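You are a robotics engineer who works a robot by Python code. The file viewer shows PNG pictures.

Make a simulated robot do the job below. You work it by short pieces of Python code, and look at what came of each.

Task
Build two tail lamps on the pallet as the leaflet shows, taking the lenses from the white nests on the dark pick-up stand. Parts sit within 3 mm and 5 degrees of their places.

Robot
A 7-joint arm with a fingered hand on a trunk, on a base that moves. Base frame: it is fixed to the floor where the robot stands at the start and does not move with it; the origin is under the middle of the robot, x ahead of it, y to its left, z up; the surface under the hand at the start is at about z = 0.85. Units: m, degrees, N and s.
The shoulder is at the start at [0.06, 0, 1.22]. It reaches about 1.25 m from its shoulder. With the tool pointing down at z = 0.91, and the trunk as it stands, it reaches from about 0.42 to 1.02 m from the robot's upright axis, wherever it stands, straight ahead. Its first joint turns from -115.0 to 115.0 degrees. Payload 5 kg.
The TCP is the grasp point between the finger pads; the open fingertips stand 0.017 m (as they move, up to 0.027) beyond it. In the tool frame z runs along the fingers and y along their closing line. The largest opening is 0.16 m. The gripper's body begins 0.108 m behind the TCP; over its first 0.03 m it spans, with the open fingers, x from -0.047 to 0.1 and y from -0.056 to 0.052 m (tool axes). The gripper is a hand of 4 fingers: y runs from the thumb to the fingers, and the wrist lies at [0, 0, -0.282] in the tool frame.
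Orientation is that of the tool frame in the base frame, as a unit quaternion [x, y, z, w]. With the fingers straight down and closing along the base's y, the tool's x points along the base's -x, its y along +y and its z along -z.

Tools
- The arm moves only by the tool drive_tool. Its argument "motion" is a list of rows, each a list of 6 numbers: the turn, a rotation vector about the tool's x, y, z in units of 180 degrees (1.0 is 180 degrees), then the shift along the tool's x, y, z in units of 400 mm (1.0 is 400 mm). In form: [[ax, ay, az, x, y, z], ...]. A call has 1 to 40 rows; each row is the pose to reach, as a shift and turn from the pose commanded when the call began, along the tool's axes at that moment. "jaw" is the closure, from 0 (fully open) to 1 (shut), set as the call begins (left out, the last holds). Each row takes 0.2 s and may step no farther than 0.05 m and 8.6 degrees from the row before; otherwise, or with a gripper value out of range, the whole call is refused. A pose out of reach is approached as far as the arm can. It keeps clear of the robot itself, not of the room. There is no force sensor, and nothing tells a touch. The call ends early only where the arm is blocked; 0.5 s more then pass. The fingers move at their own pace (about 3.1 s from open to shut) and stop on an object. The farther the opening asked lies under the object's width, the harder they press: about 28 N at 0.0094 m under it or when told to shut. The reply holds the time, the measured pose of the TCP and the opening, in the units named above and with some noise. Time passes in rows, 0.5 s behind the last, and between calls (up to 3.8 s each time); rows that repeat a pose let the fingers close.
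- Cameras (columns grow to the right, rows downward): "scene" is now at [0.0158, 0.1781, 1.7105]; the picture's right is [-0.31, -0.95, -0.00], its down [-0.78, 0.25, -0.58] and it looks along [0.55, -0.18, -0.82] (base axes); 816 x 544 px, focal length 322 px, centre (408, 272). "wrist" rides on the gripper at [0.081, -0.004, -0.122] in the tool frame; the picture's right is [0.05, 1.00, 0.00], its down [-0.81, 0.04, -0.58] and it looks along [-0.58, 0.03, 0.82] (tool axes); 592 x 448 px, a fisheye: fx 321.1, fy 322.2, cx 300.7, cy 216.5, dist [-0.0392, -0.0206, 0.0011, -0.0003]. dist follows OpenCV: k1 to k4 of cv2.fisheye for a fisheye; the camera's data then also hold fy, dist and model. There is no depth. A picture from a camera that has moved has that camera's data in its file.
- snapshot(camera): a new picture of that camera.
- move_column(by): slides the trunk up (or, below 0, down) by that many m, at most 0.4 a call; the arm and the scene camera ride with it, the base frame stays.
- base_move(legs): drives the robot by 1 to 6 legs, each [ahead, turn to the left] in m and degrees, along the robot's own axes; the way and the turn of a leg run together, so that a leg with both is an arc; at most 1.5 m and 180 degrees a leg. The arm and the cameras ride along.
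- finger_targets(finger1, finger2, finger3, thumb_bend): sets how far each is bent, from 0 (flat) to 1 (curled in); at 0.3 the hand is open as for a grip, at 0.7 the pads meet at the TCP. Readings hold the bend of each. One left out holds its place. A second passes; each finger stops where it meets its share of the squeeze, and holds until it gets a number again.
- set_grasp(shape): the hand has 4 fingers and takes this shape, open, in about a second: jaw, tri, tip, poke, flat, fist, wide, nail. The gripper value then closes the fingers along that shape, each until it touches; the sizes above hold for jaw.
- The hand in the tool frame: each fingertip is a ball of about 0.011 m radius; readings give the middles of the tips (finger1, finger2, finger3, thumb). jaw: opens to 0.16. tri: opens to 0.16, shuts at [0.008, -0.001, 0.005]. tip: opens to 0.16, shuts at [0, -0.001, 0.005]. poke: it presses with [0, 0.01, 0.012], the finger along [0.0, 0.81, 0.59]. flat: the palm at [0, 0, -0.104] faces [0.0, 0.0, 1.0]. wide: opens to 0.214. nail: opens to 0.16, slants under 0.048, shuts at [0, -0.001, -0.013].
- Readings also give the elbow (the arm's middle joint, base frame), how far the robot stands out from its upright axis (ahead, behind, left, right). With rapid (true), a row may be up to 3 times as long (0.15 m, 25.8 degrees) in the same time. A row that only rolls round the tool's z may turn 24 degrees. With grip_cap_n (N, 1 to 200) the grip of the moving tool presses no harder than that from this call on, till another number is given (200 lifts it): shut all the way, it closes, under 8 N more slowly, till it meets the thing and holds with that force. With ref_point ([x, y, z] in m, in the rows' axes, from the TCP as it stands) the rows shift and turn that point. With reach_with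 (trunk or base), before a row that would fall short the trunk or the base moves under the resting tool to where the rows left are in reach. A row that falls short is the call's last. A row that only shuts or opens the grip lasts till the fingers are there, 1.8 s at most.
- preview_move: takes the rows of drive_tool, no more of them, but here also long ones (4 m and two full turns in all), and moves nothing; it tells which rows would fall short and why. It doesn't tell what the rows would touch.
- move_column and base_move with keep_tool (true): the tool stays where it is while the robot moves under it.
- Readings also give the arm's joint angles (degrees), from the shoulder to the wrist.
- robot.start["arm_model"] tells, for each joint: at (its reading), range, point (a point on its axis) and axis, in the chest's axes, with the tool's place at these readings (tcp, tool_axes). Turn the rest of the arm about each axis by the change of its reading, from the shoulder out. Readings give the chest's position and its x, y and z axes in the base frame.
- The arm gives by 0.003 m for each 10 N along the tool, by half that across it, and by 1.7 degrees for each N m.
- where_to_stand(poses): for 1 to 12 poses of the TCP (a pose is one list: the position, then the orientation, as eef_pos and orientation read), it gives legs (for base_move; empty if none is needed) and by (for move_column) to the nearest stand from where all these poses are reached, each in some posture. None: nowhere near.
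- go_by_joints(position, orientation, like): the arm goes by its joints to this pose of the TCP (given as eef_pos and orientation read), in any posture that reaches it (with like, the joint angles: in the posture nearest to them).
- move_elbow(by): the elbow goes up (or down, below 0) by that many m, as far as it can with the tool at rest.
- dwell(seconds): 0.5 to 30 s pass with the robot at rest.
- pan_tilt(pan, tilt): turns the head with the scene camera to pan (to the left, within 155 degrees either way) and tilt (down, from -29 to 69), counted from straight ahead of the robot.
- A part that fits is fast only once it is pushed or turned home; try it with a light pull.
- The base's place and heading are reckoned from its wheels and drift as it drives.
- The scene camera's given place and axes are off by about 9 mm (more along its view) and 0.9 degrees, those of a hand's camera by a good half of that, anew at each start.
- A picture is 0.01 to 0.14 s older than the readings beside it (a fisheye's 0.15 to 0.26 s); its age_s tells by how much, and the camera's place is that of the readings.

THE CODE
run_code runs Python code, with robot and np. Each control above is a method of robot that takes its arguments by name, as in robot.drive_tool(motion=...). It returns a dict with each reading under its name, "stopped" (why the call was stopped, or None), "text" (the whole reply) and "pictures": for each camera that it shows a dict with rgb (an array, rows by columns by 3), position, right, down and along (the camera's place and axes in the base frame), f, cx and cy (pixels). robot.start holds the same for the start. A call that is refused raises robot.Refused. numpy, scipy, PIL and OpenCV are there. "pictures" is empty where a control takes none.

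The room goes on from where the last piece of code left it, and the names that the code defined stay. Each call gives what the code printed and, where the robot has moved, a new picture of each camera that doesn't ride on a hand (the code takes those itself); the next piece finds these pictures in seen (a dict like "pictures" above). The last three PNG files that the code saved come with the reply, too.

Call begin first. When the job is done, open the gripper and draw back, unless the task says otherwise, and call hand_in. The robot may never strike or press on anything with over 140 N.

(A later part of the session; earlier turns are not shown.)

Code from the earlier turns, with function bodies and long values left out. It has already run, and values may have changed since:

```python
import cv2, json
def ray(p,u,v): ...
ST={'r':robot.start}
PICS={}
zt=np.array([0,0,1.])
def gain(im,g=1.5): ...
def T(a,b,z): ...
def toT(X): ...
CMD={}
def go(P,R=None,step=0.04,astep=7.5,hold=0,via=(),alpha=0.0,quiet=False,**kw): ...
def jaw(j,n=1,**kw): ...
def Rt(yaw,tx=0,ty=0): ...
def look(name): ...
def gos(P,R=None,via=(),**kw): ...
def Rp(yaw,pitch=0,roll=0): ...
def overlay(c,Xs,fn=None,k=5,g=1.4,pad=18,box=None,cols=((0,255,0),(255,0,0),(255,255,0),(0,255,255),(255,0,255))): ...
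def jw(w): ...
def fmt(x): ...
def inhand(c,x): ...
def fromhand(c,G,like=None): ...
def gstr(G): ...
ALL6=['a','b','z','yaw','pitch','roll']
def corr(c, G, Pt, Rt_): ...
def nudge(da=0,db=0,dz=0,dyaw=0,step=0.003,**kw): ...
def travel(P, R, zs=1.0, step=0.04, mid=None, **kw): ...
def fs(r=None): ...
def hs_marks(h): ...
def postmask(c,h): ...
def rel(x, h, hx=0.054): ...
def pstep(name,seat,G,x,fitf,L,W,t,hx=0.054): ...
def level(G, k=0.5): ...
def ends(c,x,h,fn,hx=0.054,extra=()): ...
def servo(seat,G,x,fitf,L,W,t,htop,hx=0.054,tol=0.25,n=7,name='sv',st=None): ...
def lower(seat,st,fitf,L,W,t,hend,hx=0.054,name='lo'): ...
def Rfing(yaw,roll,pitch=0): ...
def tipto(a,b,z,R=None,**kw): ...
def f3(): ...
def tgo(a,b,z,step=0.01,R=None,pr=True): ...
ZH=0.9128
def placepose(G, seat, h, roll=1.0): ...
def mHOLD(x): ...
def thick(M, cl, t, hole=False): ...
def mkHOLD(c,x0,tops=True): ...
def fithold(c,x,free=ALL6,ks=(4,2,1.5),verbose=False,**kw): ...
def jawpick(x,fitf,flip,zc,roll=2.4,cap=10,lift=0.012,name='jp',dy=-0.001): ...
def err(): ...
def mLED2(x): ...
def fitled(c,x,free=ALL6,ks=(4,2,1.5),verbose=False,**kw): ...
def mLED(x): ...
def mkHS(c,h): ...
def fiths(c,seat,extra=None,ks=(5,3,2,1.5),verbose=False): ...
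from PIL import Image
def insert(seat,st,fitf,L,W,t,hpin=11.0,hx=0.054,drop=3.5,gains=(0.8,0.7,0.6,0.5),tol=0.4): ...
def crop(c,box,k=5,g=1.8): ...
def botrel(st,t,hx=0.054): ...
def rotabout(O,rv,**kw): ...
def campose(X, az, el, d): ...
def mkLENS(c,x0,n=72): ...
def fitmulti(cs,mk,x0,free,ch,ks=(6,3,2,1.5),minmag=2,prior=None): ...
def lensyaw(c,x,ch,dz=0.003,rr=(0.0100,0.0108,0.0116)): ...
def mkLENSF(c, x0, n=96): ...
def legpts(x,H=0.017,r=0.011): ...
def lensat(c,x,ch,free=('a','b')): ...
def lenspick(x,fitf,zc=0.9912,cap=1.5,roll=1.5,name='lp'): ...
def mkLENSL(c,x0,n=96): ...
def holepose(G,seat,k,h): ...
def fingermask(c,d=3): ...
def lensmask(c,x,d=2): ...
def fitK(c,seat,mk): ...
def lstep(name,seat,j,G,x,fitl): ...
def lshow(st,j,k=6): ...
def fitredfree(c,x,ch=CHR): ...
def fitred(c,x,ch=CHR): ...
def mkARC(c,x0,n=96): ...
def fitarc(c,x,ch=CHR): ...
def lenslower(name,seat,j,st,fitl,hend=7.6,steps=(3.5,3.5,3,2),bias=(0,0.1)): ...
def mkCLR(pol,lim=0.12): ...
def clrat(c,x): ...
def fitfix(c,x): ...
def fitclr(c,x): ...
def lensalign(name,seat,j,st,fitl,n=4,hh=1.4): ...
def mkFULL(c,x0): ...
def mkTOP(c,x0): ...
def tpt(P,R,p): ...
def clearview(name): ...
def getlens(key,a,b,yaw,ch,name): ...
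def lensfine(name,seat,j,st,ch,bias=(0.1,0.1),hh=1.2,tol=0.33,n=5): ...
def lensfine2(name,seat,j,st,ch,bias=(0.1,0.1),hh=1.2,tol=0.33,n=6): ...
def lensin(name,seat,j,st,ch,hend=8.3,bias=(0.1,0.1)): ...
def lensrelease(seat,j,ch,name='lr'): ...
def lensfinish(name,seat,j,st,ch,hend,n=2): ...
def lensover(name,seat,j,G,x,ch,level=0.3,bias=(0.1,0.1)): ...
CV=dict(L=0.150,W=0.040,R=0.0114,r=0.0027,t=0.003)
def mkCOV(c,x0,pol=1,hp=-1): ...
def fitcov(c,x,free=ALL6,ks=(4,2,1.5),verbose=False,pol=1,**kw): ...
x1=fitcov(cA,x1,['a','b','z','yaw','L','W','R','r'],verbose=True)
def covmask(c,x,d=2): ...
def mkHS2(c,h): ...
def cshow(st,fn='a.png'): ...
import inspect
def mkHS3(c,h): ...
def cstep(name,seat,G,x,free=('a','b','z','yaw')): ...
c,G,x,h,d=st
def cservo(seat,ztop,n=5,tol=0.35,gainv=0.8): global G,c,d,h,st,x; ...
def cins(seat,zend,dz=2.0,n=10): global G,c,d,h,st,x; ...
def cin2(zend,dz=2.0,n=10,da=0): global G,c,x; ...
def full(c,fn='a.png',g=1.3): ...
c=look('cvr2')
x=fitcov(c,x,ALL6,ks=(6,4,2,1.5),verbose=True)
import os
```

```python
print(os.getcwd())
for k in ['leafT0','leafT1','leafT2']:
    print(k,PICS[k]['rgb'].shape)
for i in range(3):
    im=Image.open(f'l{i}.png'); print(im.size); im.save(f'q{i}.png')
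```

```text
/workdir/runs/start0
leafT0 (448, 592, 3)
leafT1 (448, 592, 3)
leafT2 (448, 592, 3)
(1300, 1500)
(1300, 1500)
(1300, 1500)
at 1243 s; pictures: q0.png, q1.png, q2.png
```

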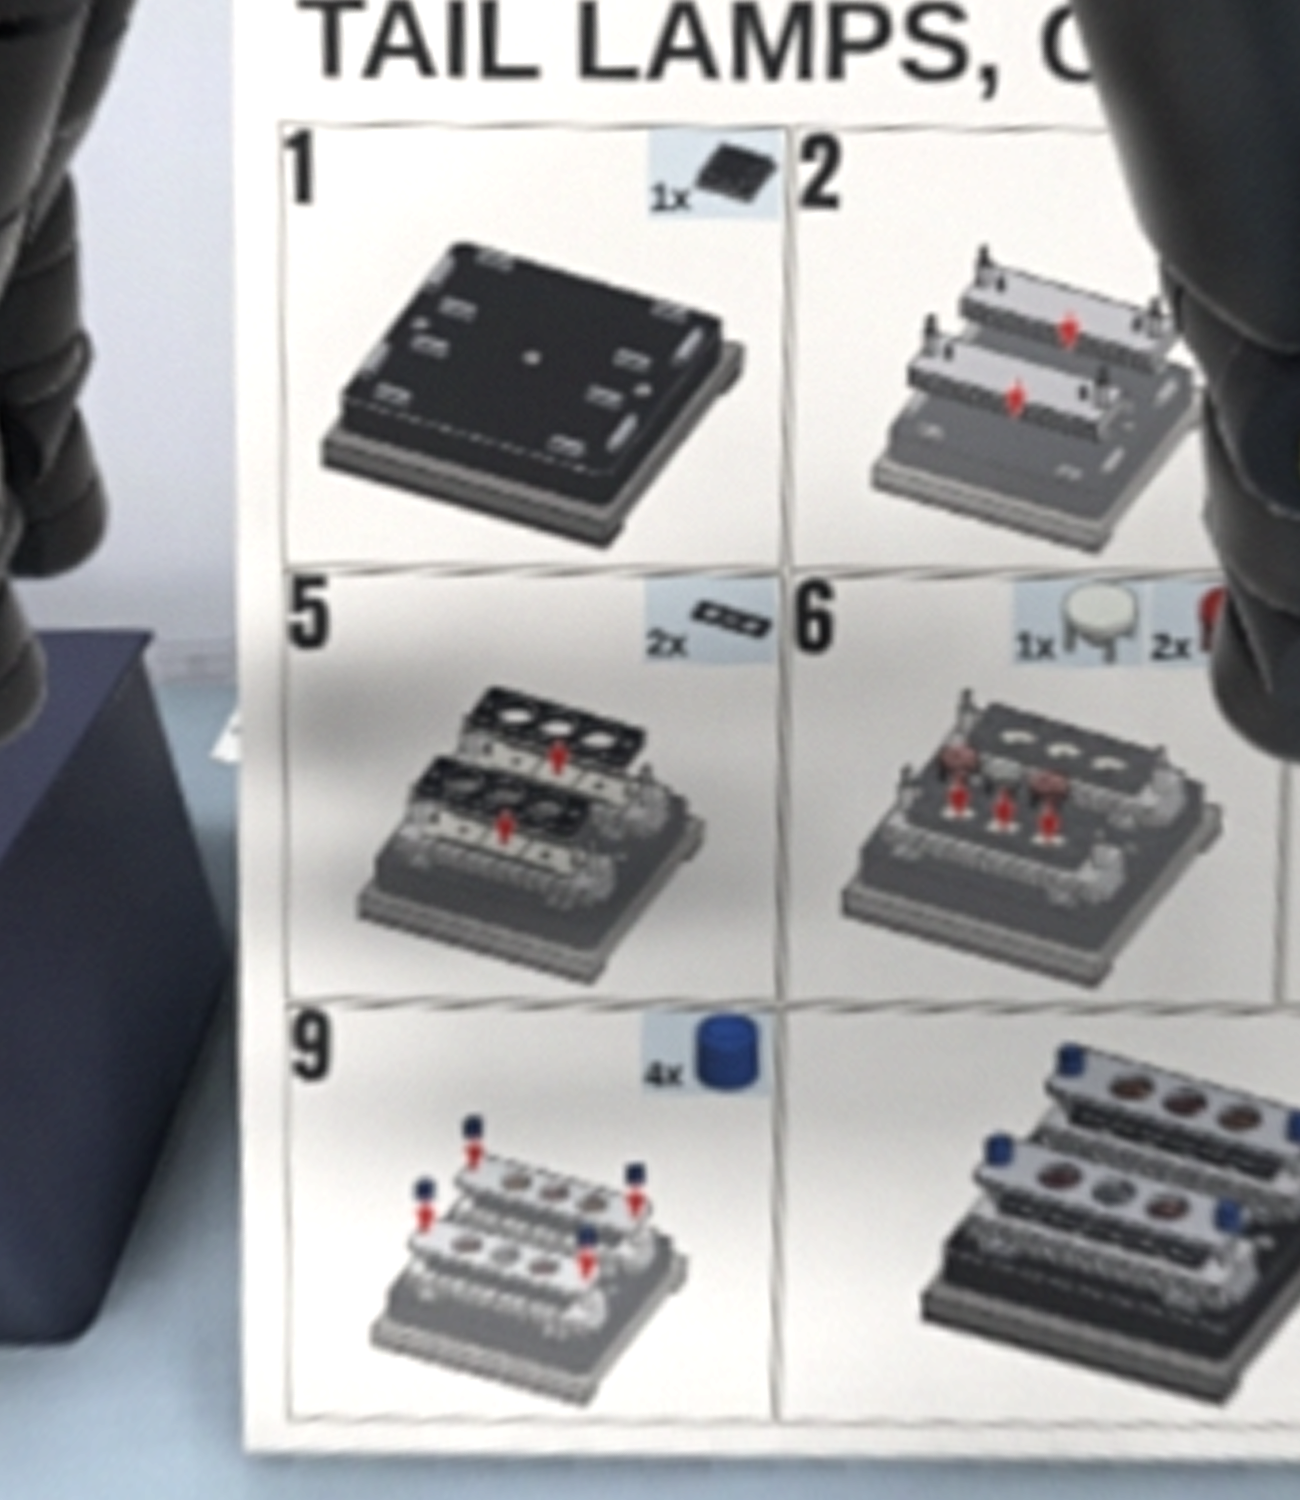

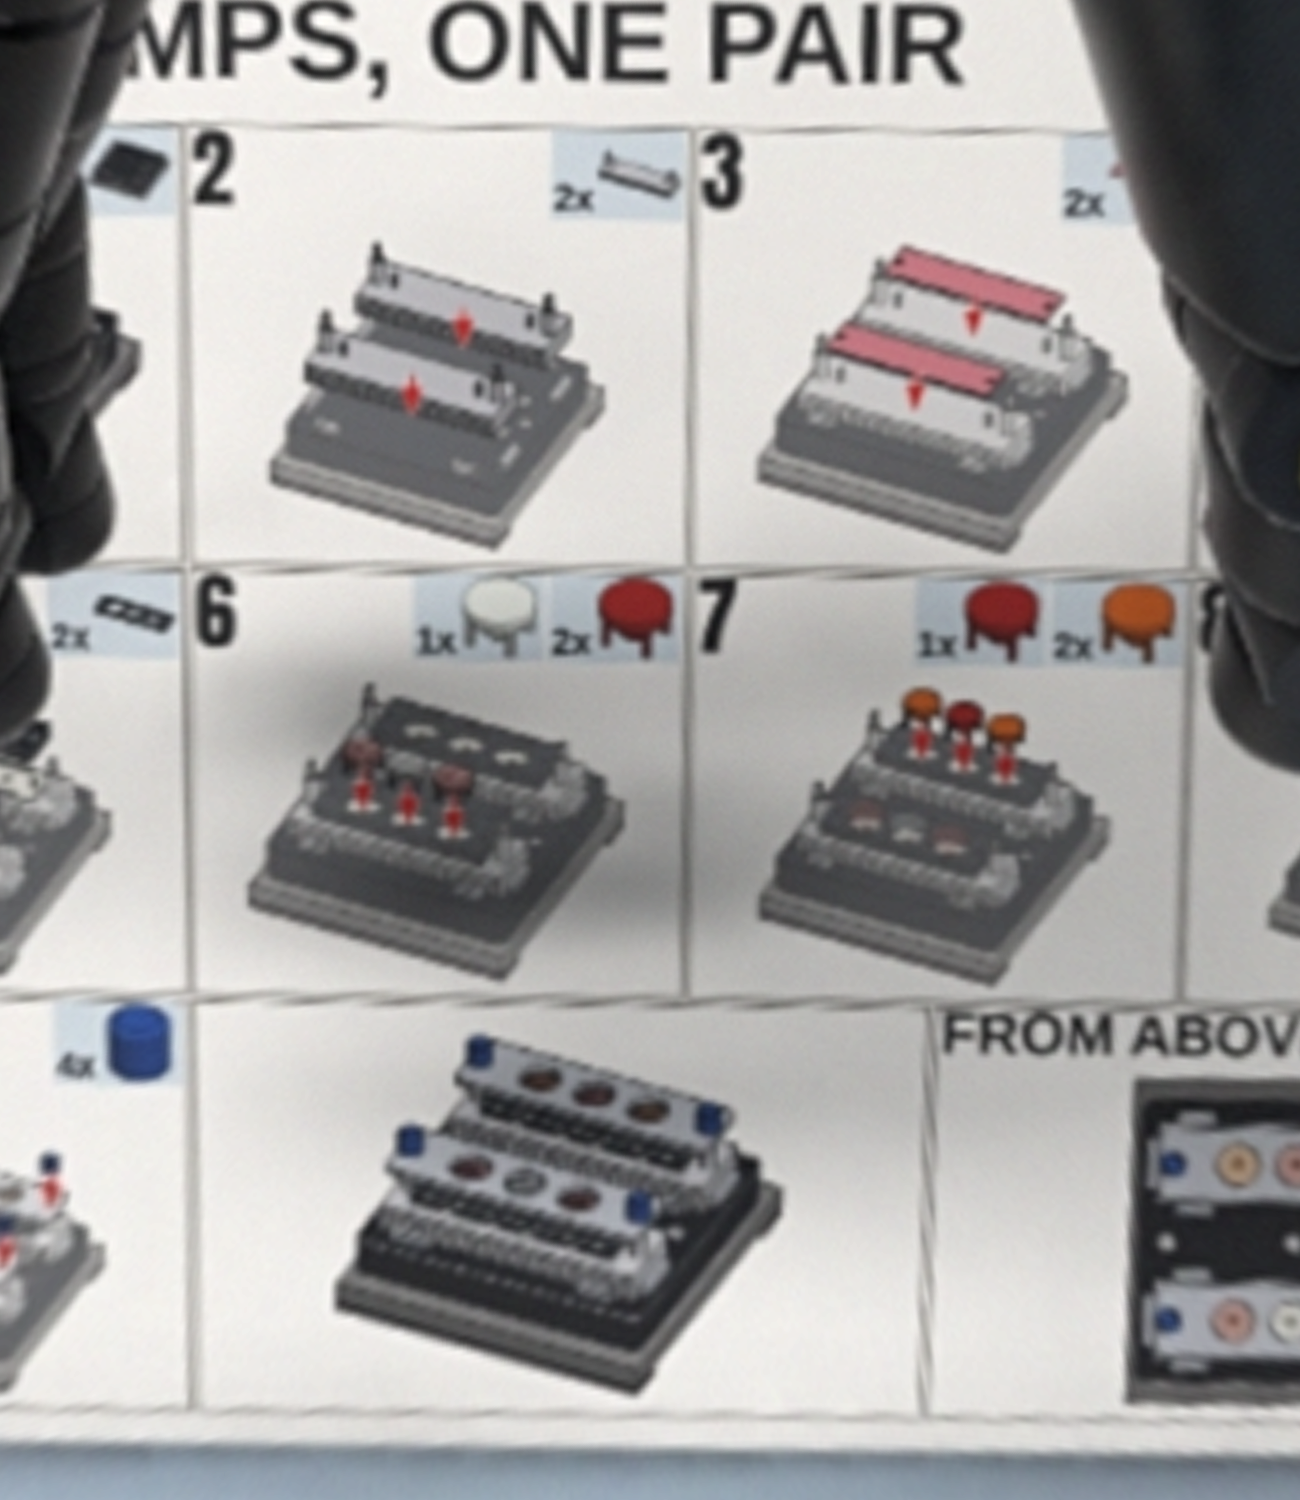

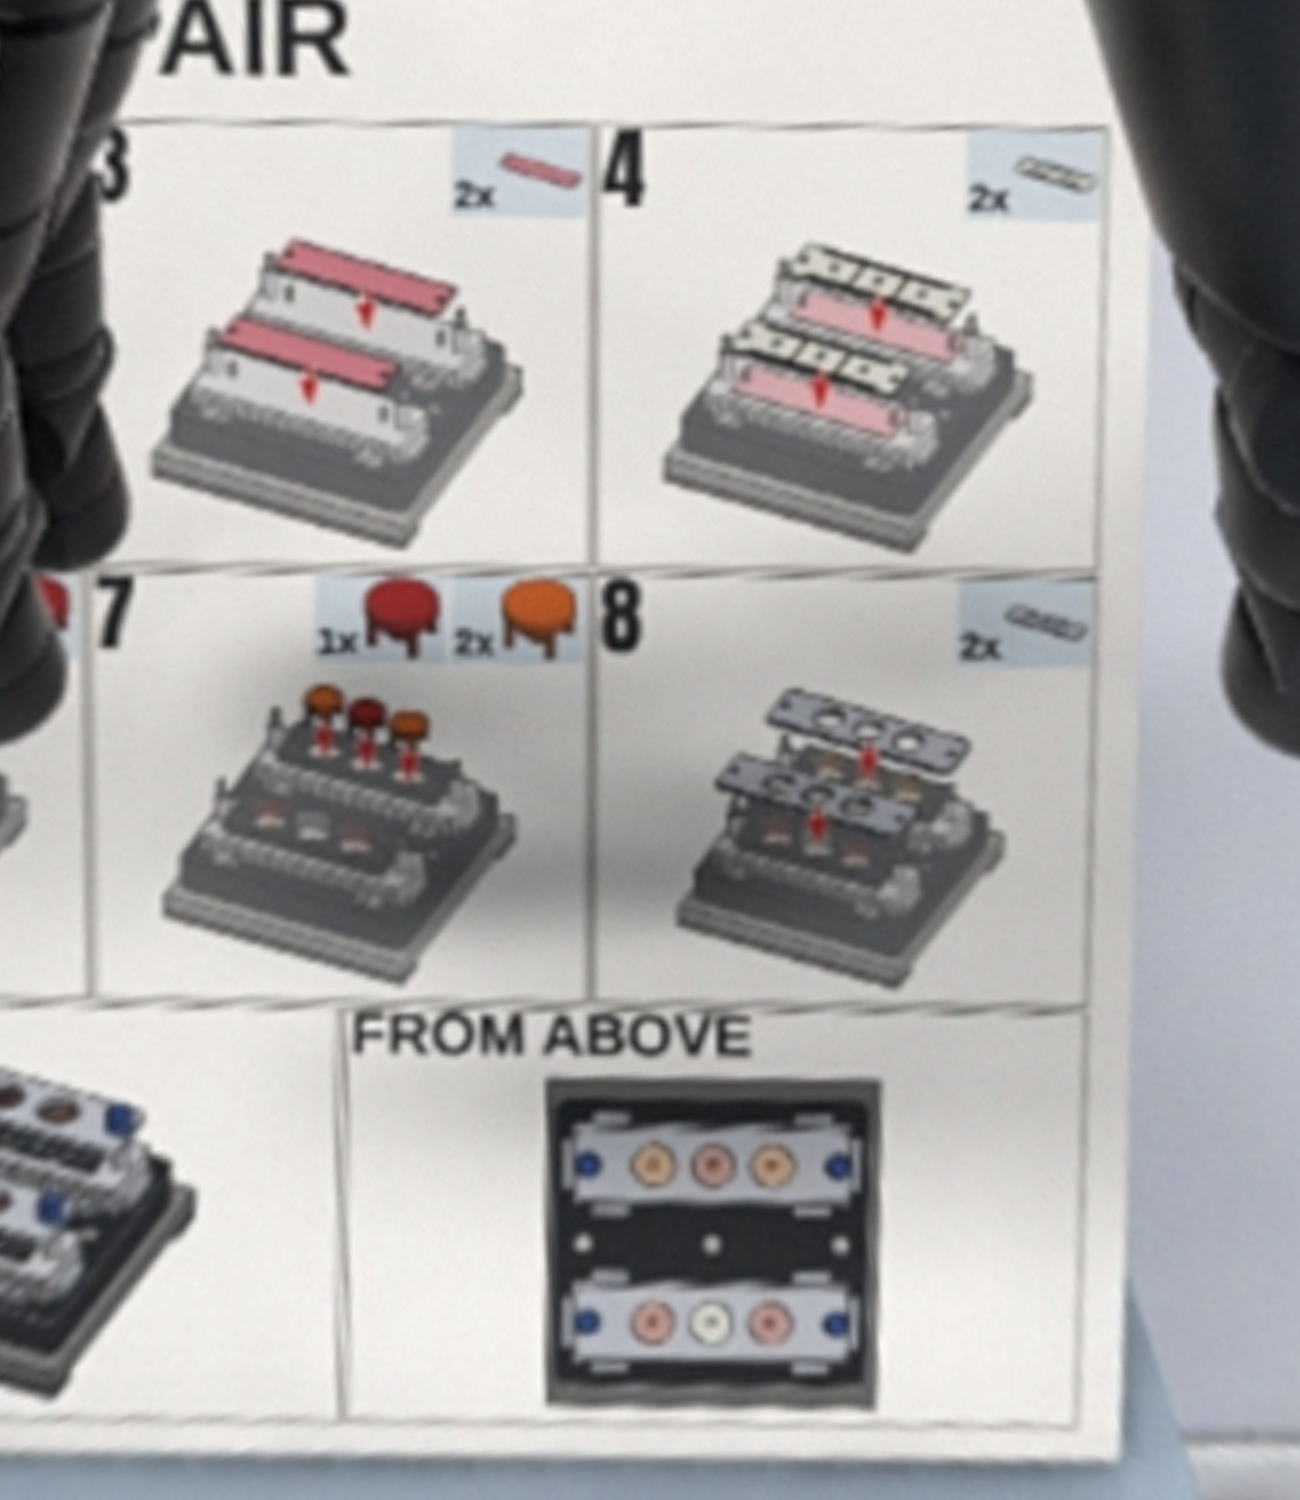

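```python
jaw(jw(0.047),1)
R=Rt(91.05,-2.5)
travel(T(0.4038-0.0012,-0.0586,0.885),R,zs=1.0)
c=look('c2a'); x=fitcov(c,dict(x1,**CV,z=0.8625),ALL6,ks=(8,4,2,1.5),verbose=True); print(gstr(inhand(c,x))); fs()
full(c); overlay(c,[x['_X']],'b.png',k=3)
```

```text
pitch=0.14 roll=0.55 bias=0.00 L=149.70 W=39.60 R=11.35 r=2.60 t=4.00 a=405.08 b=-59.49 z=865.55 yaw=90.96 | inl 306/318 rms 0.23
inhand [ 1.37 -2.77 19.5 ] ypr [ 0.15  0.07 -2.05]
t 1247.1 w 0.0479 [0.01, 0.62, 0.02, 0.45] yz [(125.5, -15.4), (34.5, -10.7), (124.1, -14.4), (-36.4, -13.4)]
at 1247 s; pictures: scene, a.png, b.png
```

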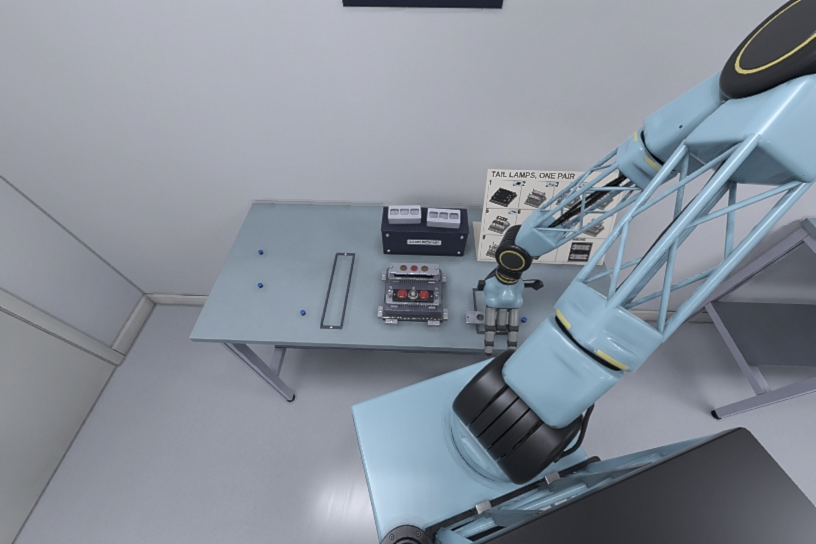

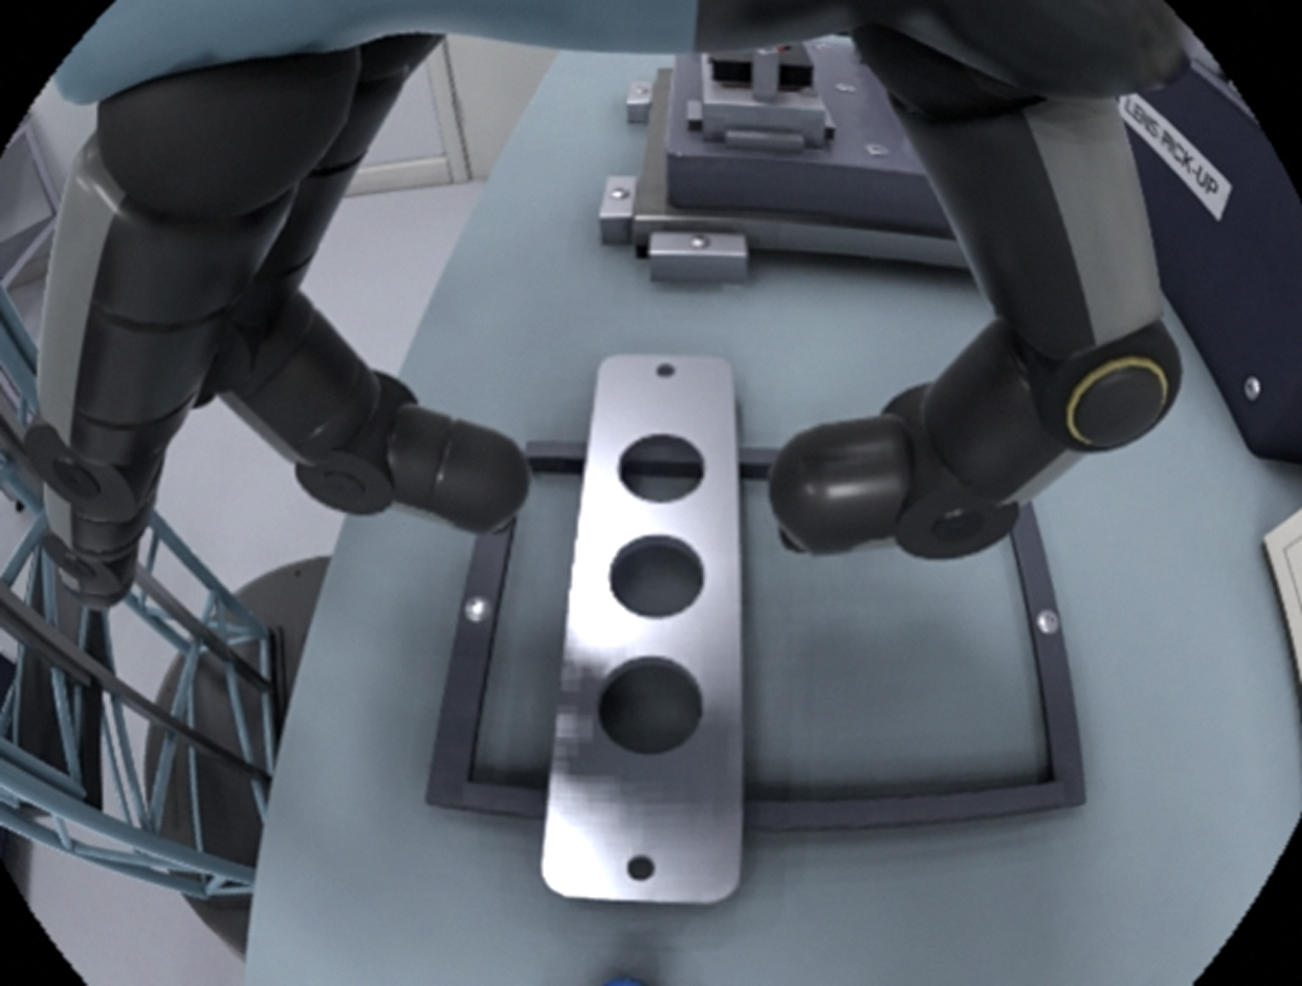

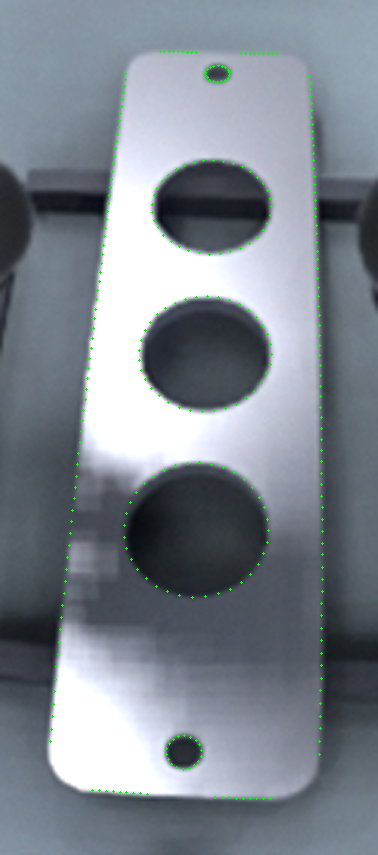

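```python
def toolfor_cov(x,gz,roll=2.8):
    R=Rt(x['yaw'],-roll); g=np.array([0,-0.0012,gz]); return T(x['a'],x['b'],x['z'])-R.apply(g),R
for gz in(0.0,-0.0125):
    P,R=toolfor_cov(x,gz); go(CMD['P']+(P-c['toolP']),R,step=0.004)
    c=look('c2b'); x=fitcov(c,x,ALL6,ks=(6,4,2,1.5),verbose=True); print(gstr(inhand(c,x)),err()); fs()
full(c)
```

```text
pitch=0.07 roll=-0.17 bias=0.00 L=149.70 W=39.60 R=11.35 r=2.60 t=4.00 a=404.82 b=-58.51 z=864.42 yaw=91.02 | inl 303/318 rms 0.22
inhand [-1.27 -0.93  1.13] ypr [ 0.15  0.04 -2.63] [ 0.  -1.3  0.9]
t 1249.0 w 0.0479 [0.01, 0.62, 0.02, 0.45] yz [(125.5, -15.4), (34.5, -10.7), (124.1, -14.4), (-36.4, -13.4)]
pitch=0.22 roll=-0.08 bias=0.00 L=149.70 W=39.60 R=11.35 r=2.60 t=4.00 a=405.11 b=-59.06 z=864.79 yaw=91.04 | inl 294/318 rms 0.21
inhand [  0.6   -1.35 -12.51] ypr [ 0.18  0.11 -2.68] [-0.4 -0.5  0.7]
t 1250.5 w 0.0479 [0.01, 0.62, 0.02, 0.45] yz [(125.5, -15.4), (34.5, -10.7), (124.1, -14.4), (-36.4, -13.4)]
at 1251 s; pictures: scene, a.png
```

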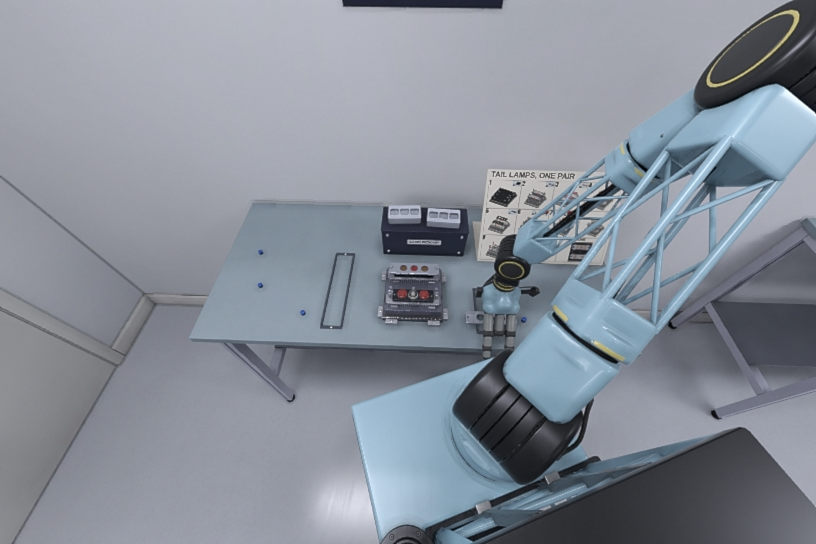

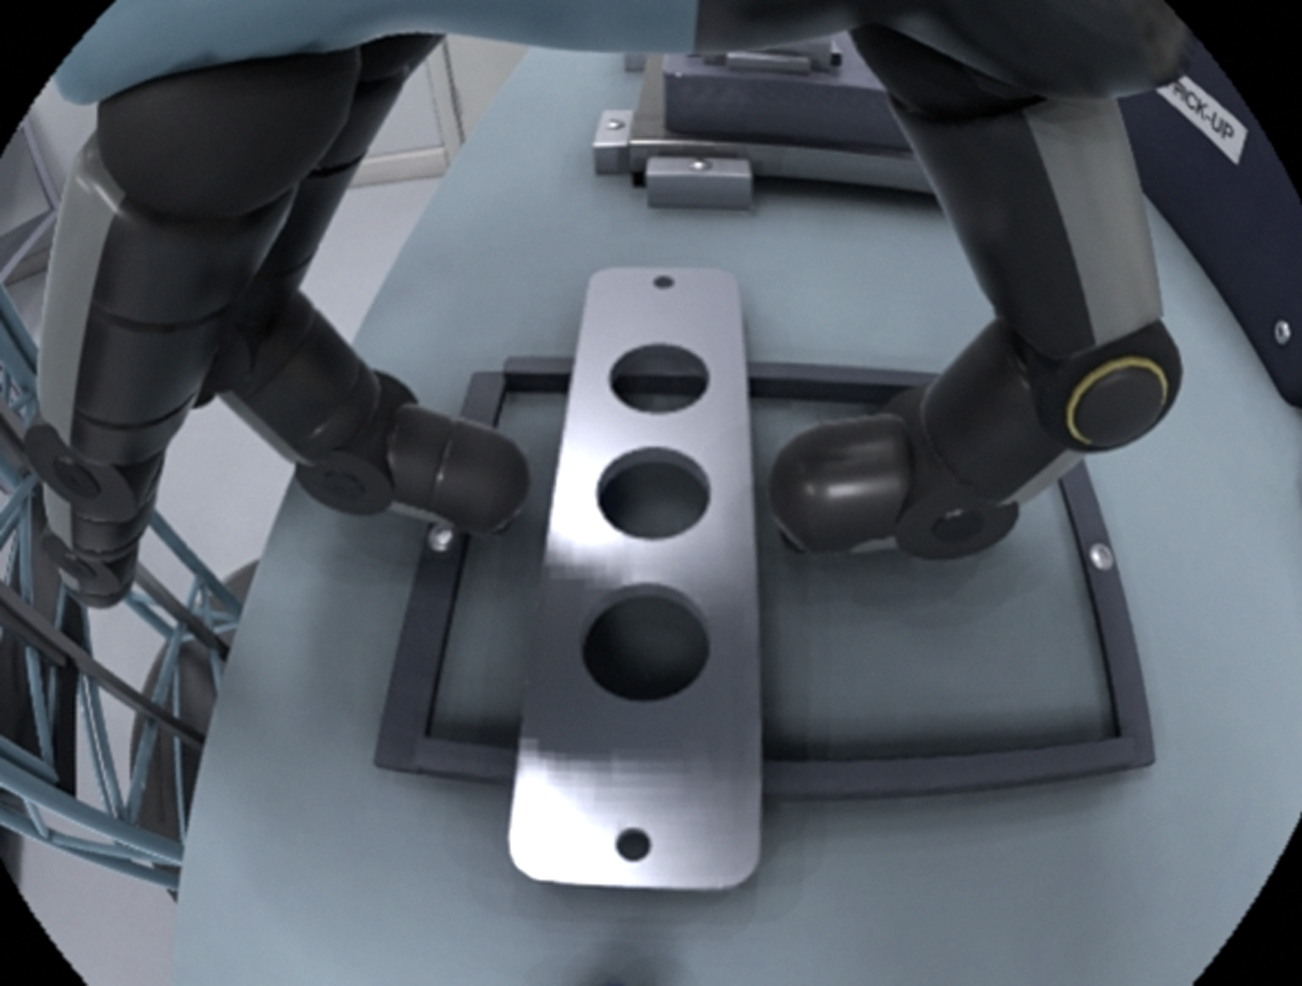

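```python
nudge(0,-0.3,-1.2)
jaw(1,3,grip_cap_n=3); fs()
c=look('c2g'); x=fitcov(c,x,ALL6,ks=(6,4,2,1.5),verbose=True); G=inhand(c,x); print('shut',gstr(G),err()); fs()
go(CMD['P']+0.008*zt,step=0.002)
c=look('c2l'); x=fitcov(c,fromhand(c,G,x),ALL6,ks=(10,6,4,2,1.5),verbose=True); G=inhand(c,x); print('up',gstr(G)); fs()
full(c)
```

```text
t 1252.6 w 0.0364 [0.11, 0.66, 0.14, 0.5] yz [(114.1, -6.9), (28.1, -12.6), (110.9, -4.1), (-31.9, -14.2)]
pitch=0.33 roll=0.53 bias=0.00 L=149.70 W=39.60 R=11.35 r=2.60 t=4.00 a=405.04 b=-58.92 z=864.16 yaw=91.01 | inl 287/318 rms 0.21
shut inhand [ -0.48  -1.31 -13.88] ypr [ 0.21  0.15 -2.03] [ 1.1 -0.3  0.4]
t 1253.1 w 0.0364 [0.14, 0.66, 0.14, 0.5] yz [(111.1, -4.9), (28.1, -12.6), (110.9, -4.1), (-31.9, -14.2)]
pitch=0.42 roll=0.73 bias=0.00 L=149.70 W=39.60 R=11.35 r=2.60 t=4.00 a=404.37 b=-59.16 z=872.32 yaw=91.13 | inl 284/318 rms 0.24
up inhand [ -0.47  -1.32 -13.85] ypr [ 0.22  0.3  -1.85]
t 1254.8 w 0.0364 [0.14, 0.66, 0.14, 0.5] yz [(111.1, -4.9), (28.1, -12.6), (110.9, -4.1), (-31.9, -14.2)]
at 1255 s; pictures: scene, a.png
```

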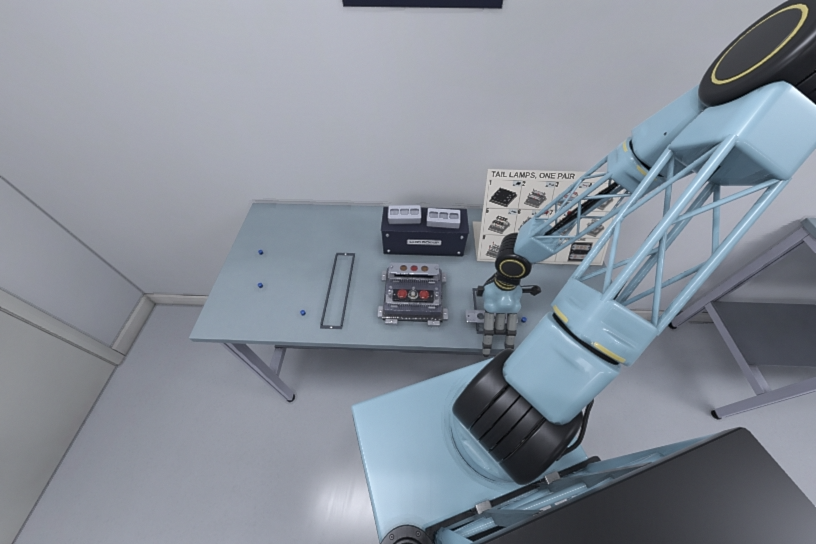

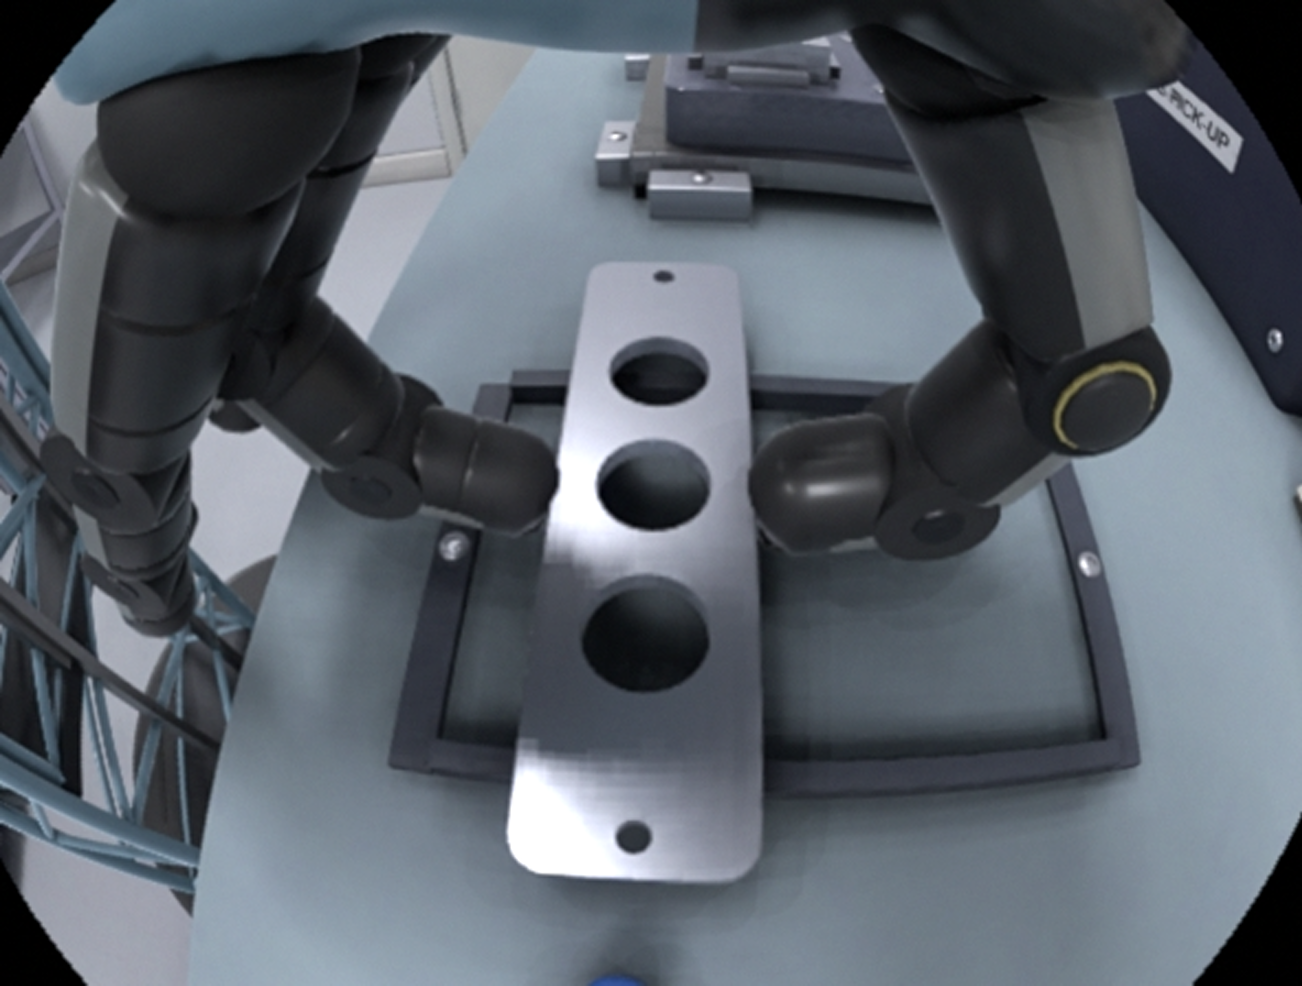

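```python
def pxfull(u,v): return np.array([591-((u+0.5)/2.2-0.5),447-((v+0.5)/2.2-0.5)])
def toolpt(c,u,v,xpl):
    d=ray(c,*pxfull(u,v)) if len(inspect.signature(ray).parameters)==3 else ray(c,pxfull(u,v))
    d=c['toolR'].inv().apply(np.ravel(d)); o=c['toolR'].inv().apply(c['position']-c['toolP'])
    return (o+d*(xpl-o[0])/d[0])*1000
for xpl in(0.009,0.011,0.013):
    print(xpl,[toolpt(c,u,v,xpl).round(1).tolist() for u,v in((938,522),(1000,512),(877,532),(945,558),(1105,400))])
print(toolpt(c,805,490,0))
Image.fromarray(crop(c,(40,170,280,330),5,2.0)).save('a.png')
```

```text
0.009 [[9.0, -57.3, -18.6], [9.0, -69.6, -23.0], [9.0, -45.6, -14.2], [9.0, -64.0, -5.5], [9.0, -76.9, -56.5]]
0.011 [[11.0, -55.8, -21.5], [11.0, -67.8, -25.8], [11.0, -44.4, -17.2], [11.0, -62.3, -8.7], [11.0, -74.9, -58.3]]
0.013 [[13.0, -54.3, -24.3], [13.0, -66.0, -28.5], [13.0, -43.3, -20.2], [13.0, -60.7, -11.9], [13.0, -72.9, -60.2]]
[  0.         -31.54348927 -14.45862538]
at 1255 s; pictures: a.png
```

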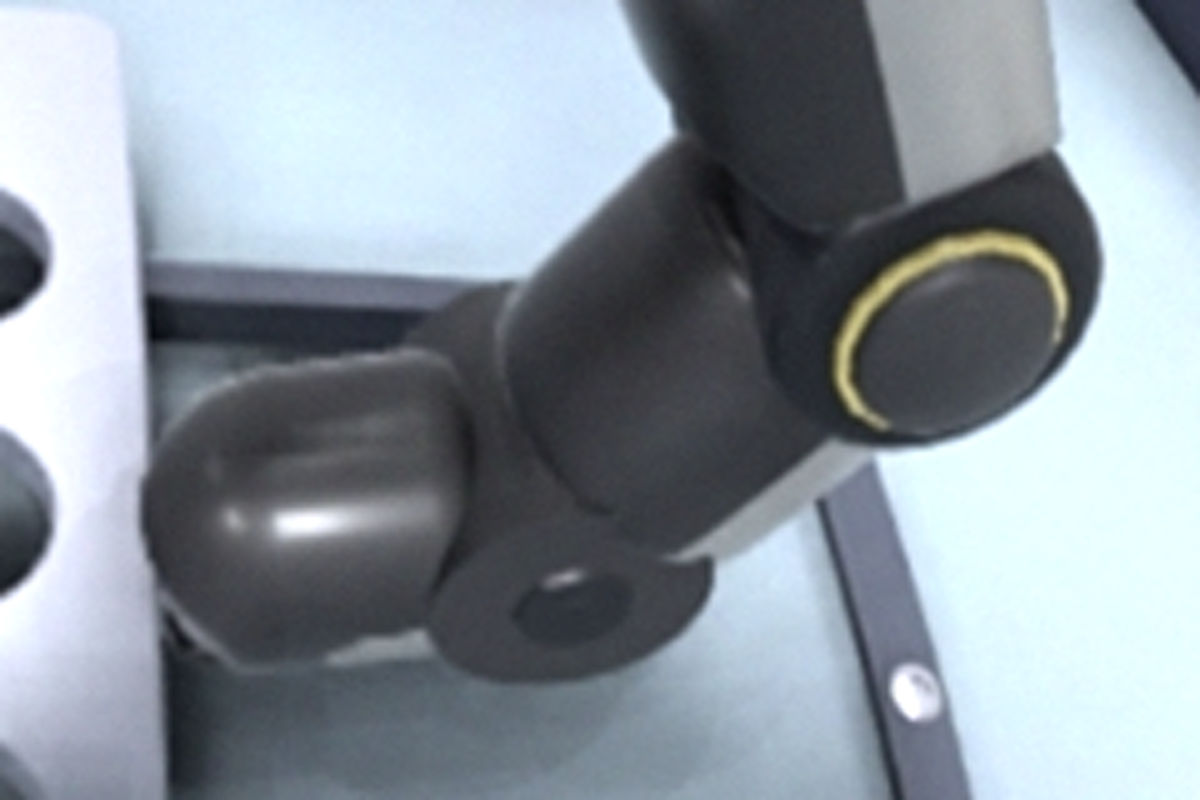

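```python
P,R=corr(c,G,T(0.4362,0.1745,ZH+0.056),Rp(90.08,0,0))
print(toT(P))
P0=CMD['P'].copy(); go(np.array([P0[0],P0[1],0.965]),step=0.015)
c=look('c2m'); x=fitcov(c,fromhand(c,G,x),ALL6,ks=(6,4,2,1.5)); G=inhand(c,x); print(gstr(G))
gos(np.array([P[0],P[1],0.965]),R,step=0.015); go(P,R,step=0.005)
st=cstep('c2n','N',G,x); c,G,x,h,d=st; cshow(st); full(c,'b.png')
```

```text
[0.43434589 0.17476163 0.95511702]
inhand [ -0.59  -1.39 -13.48] ypr [ 0.16  0.1  -1.98]
+b [ 0.25  0.76 58.35] -b [ 0.28  0.76 57.93] roll -0.3 inhand [ -0.71  -1.4  -13.33] ypr [ 0.2   0.1  -2.07] 174 113 w 0.0363 hs [438.  173.8 911.9  90.1]
at 1262 s; pictures: scene, a.png, b.png
```

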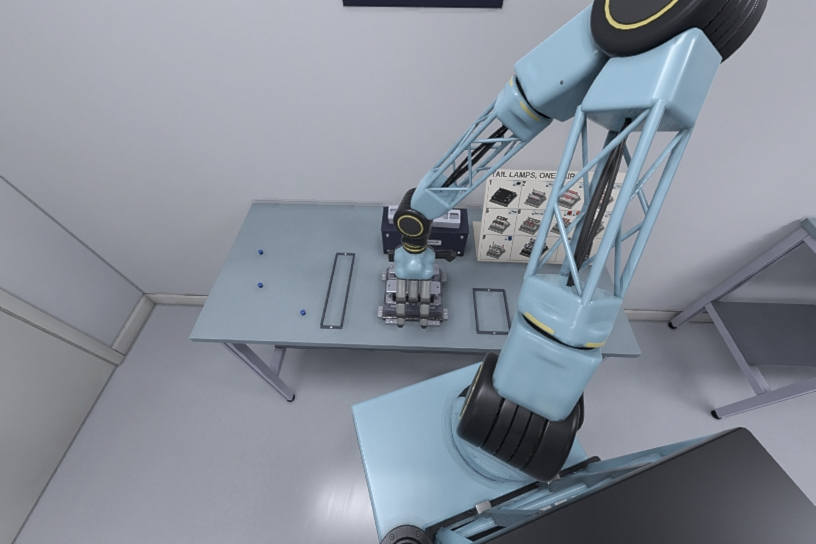

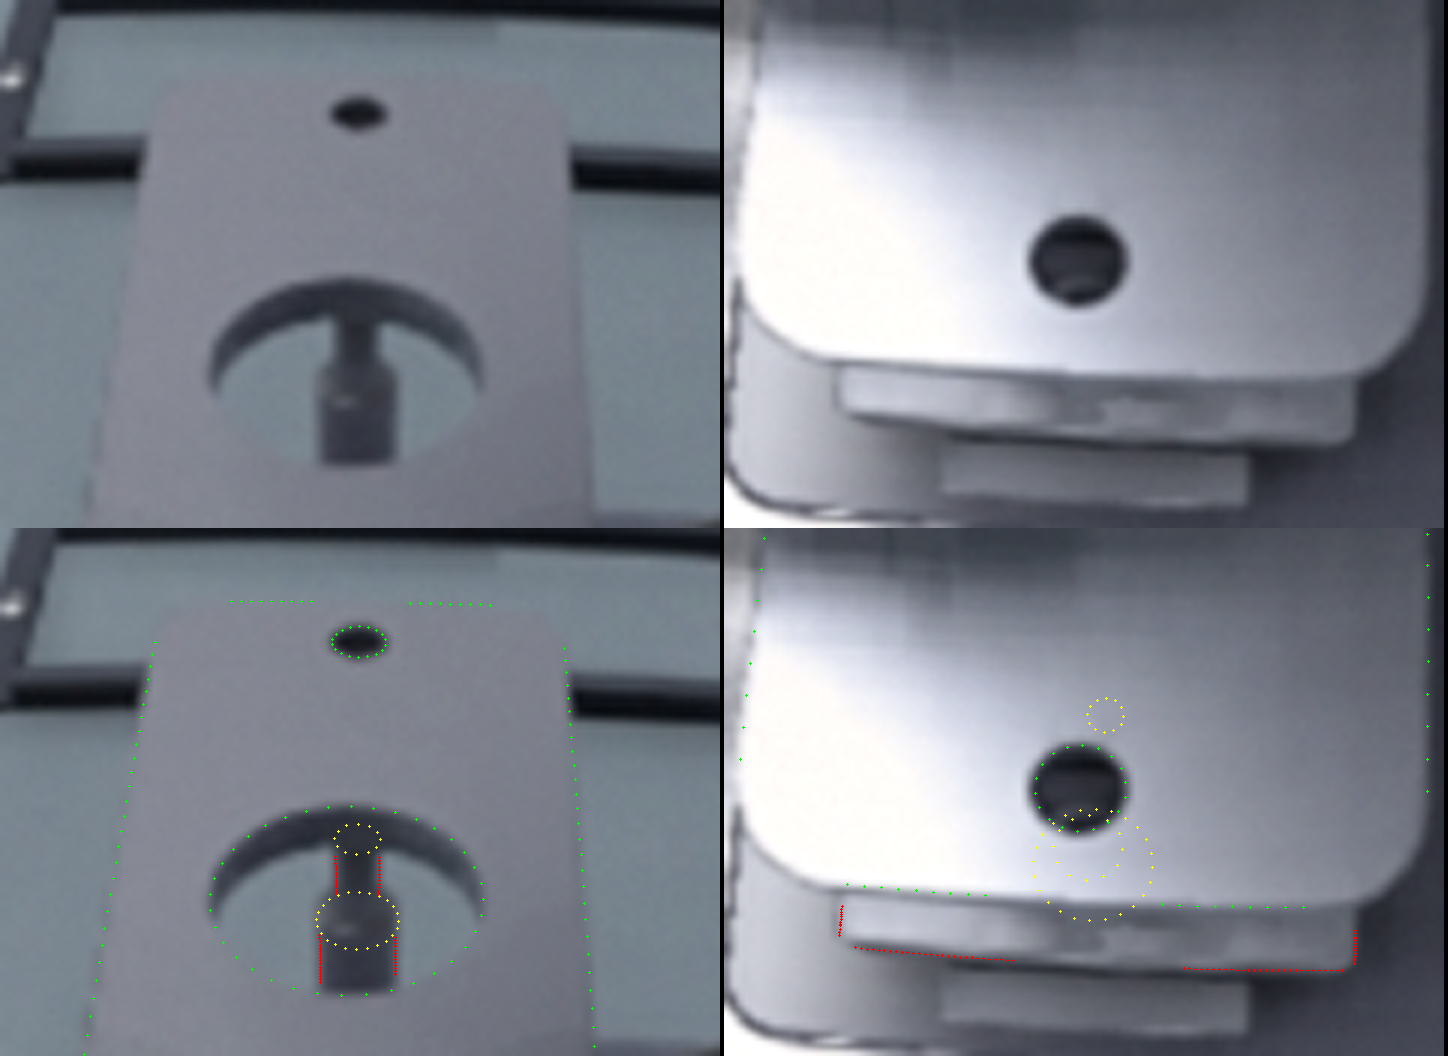

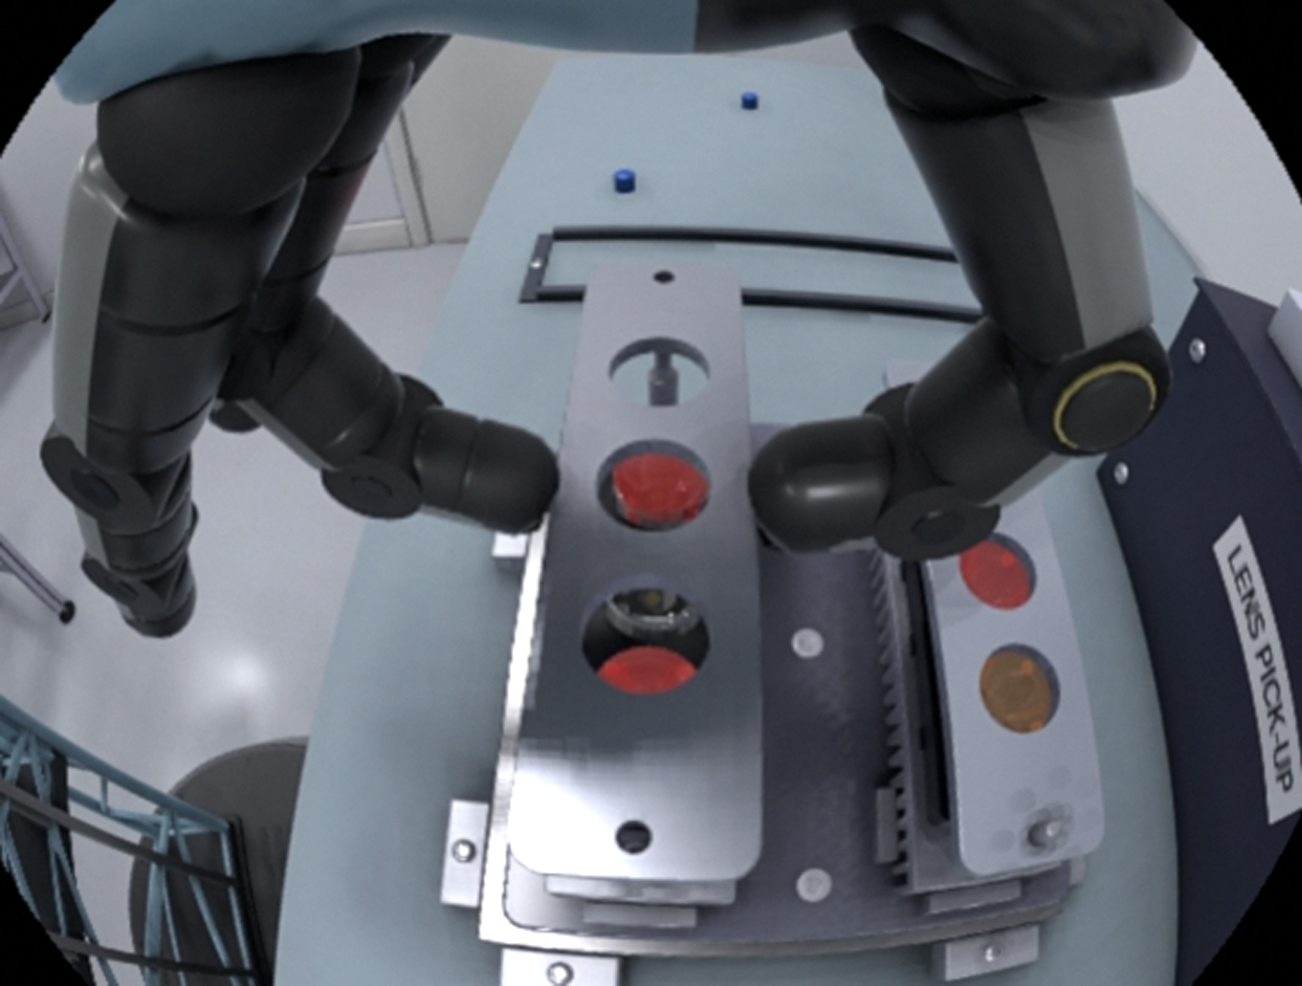

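```python
nudge(-0.2,-0.6,-10,step=0.004); st=cstep('c2o','N',G,x); c,G,x,h,d=st
nudge(-d[:,0].mean()*0.7,-d[:,1].mean()*0.7,40.5-d[:,2].min(),step=0.003); st=cstep('c2o','N',G,x); c,G,x,h,d=st
cservo('N',40.0,n=4); cshow(st)
```

```text
+b [ 0.48 -0.1  46.98] -b [ 0.71 -0.1  46.99] roll -0.1 inhand [ -0.68  -1.38 -13.46] ypr [ 0.2   0.22 -1.89] 189 110 w 0.0363 hs [435.7 174.9 911.3  90.1]
+b [-2.200e-01 -2.000e-02  4.005e+01] -b [ 2.500e-01 -1.000e-02  3.967e+01] roll 0.2 inhand [ -0.7   -1.39 -13.41] ypr [ 0.21  0.17 -1.67] 214 69 w 0.0363 hs [436.  174.3 912.1  90. ]
bottom [[-0.23, -0.01, 37.05], [0.24, -0.01, 36.67]] [ 0.1  0.2 -0.5]
at 1265 s; pictures: scene, a.png
```

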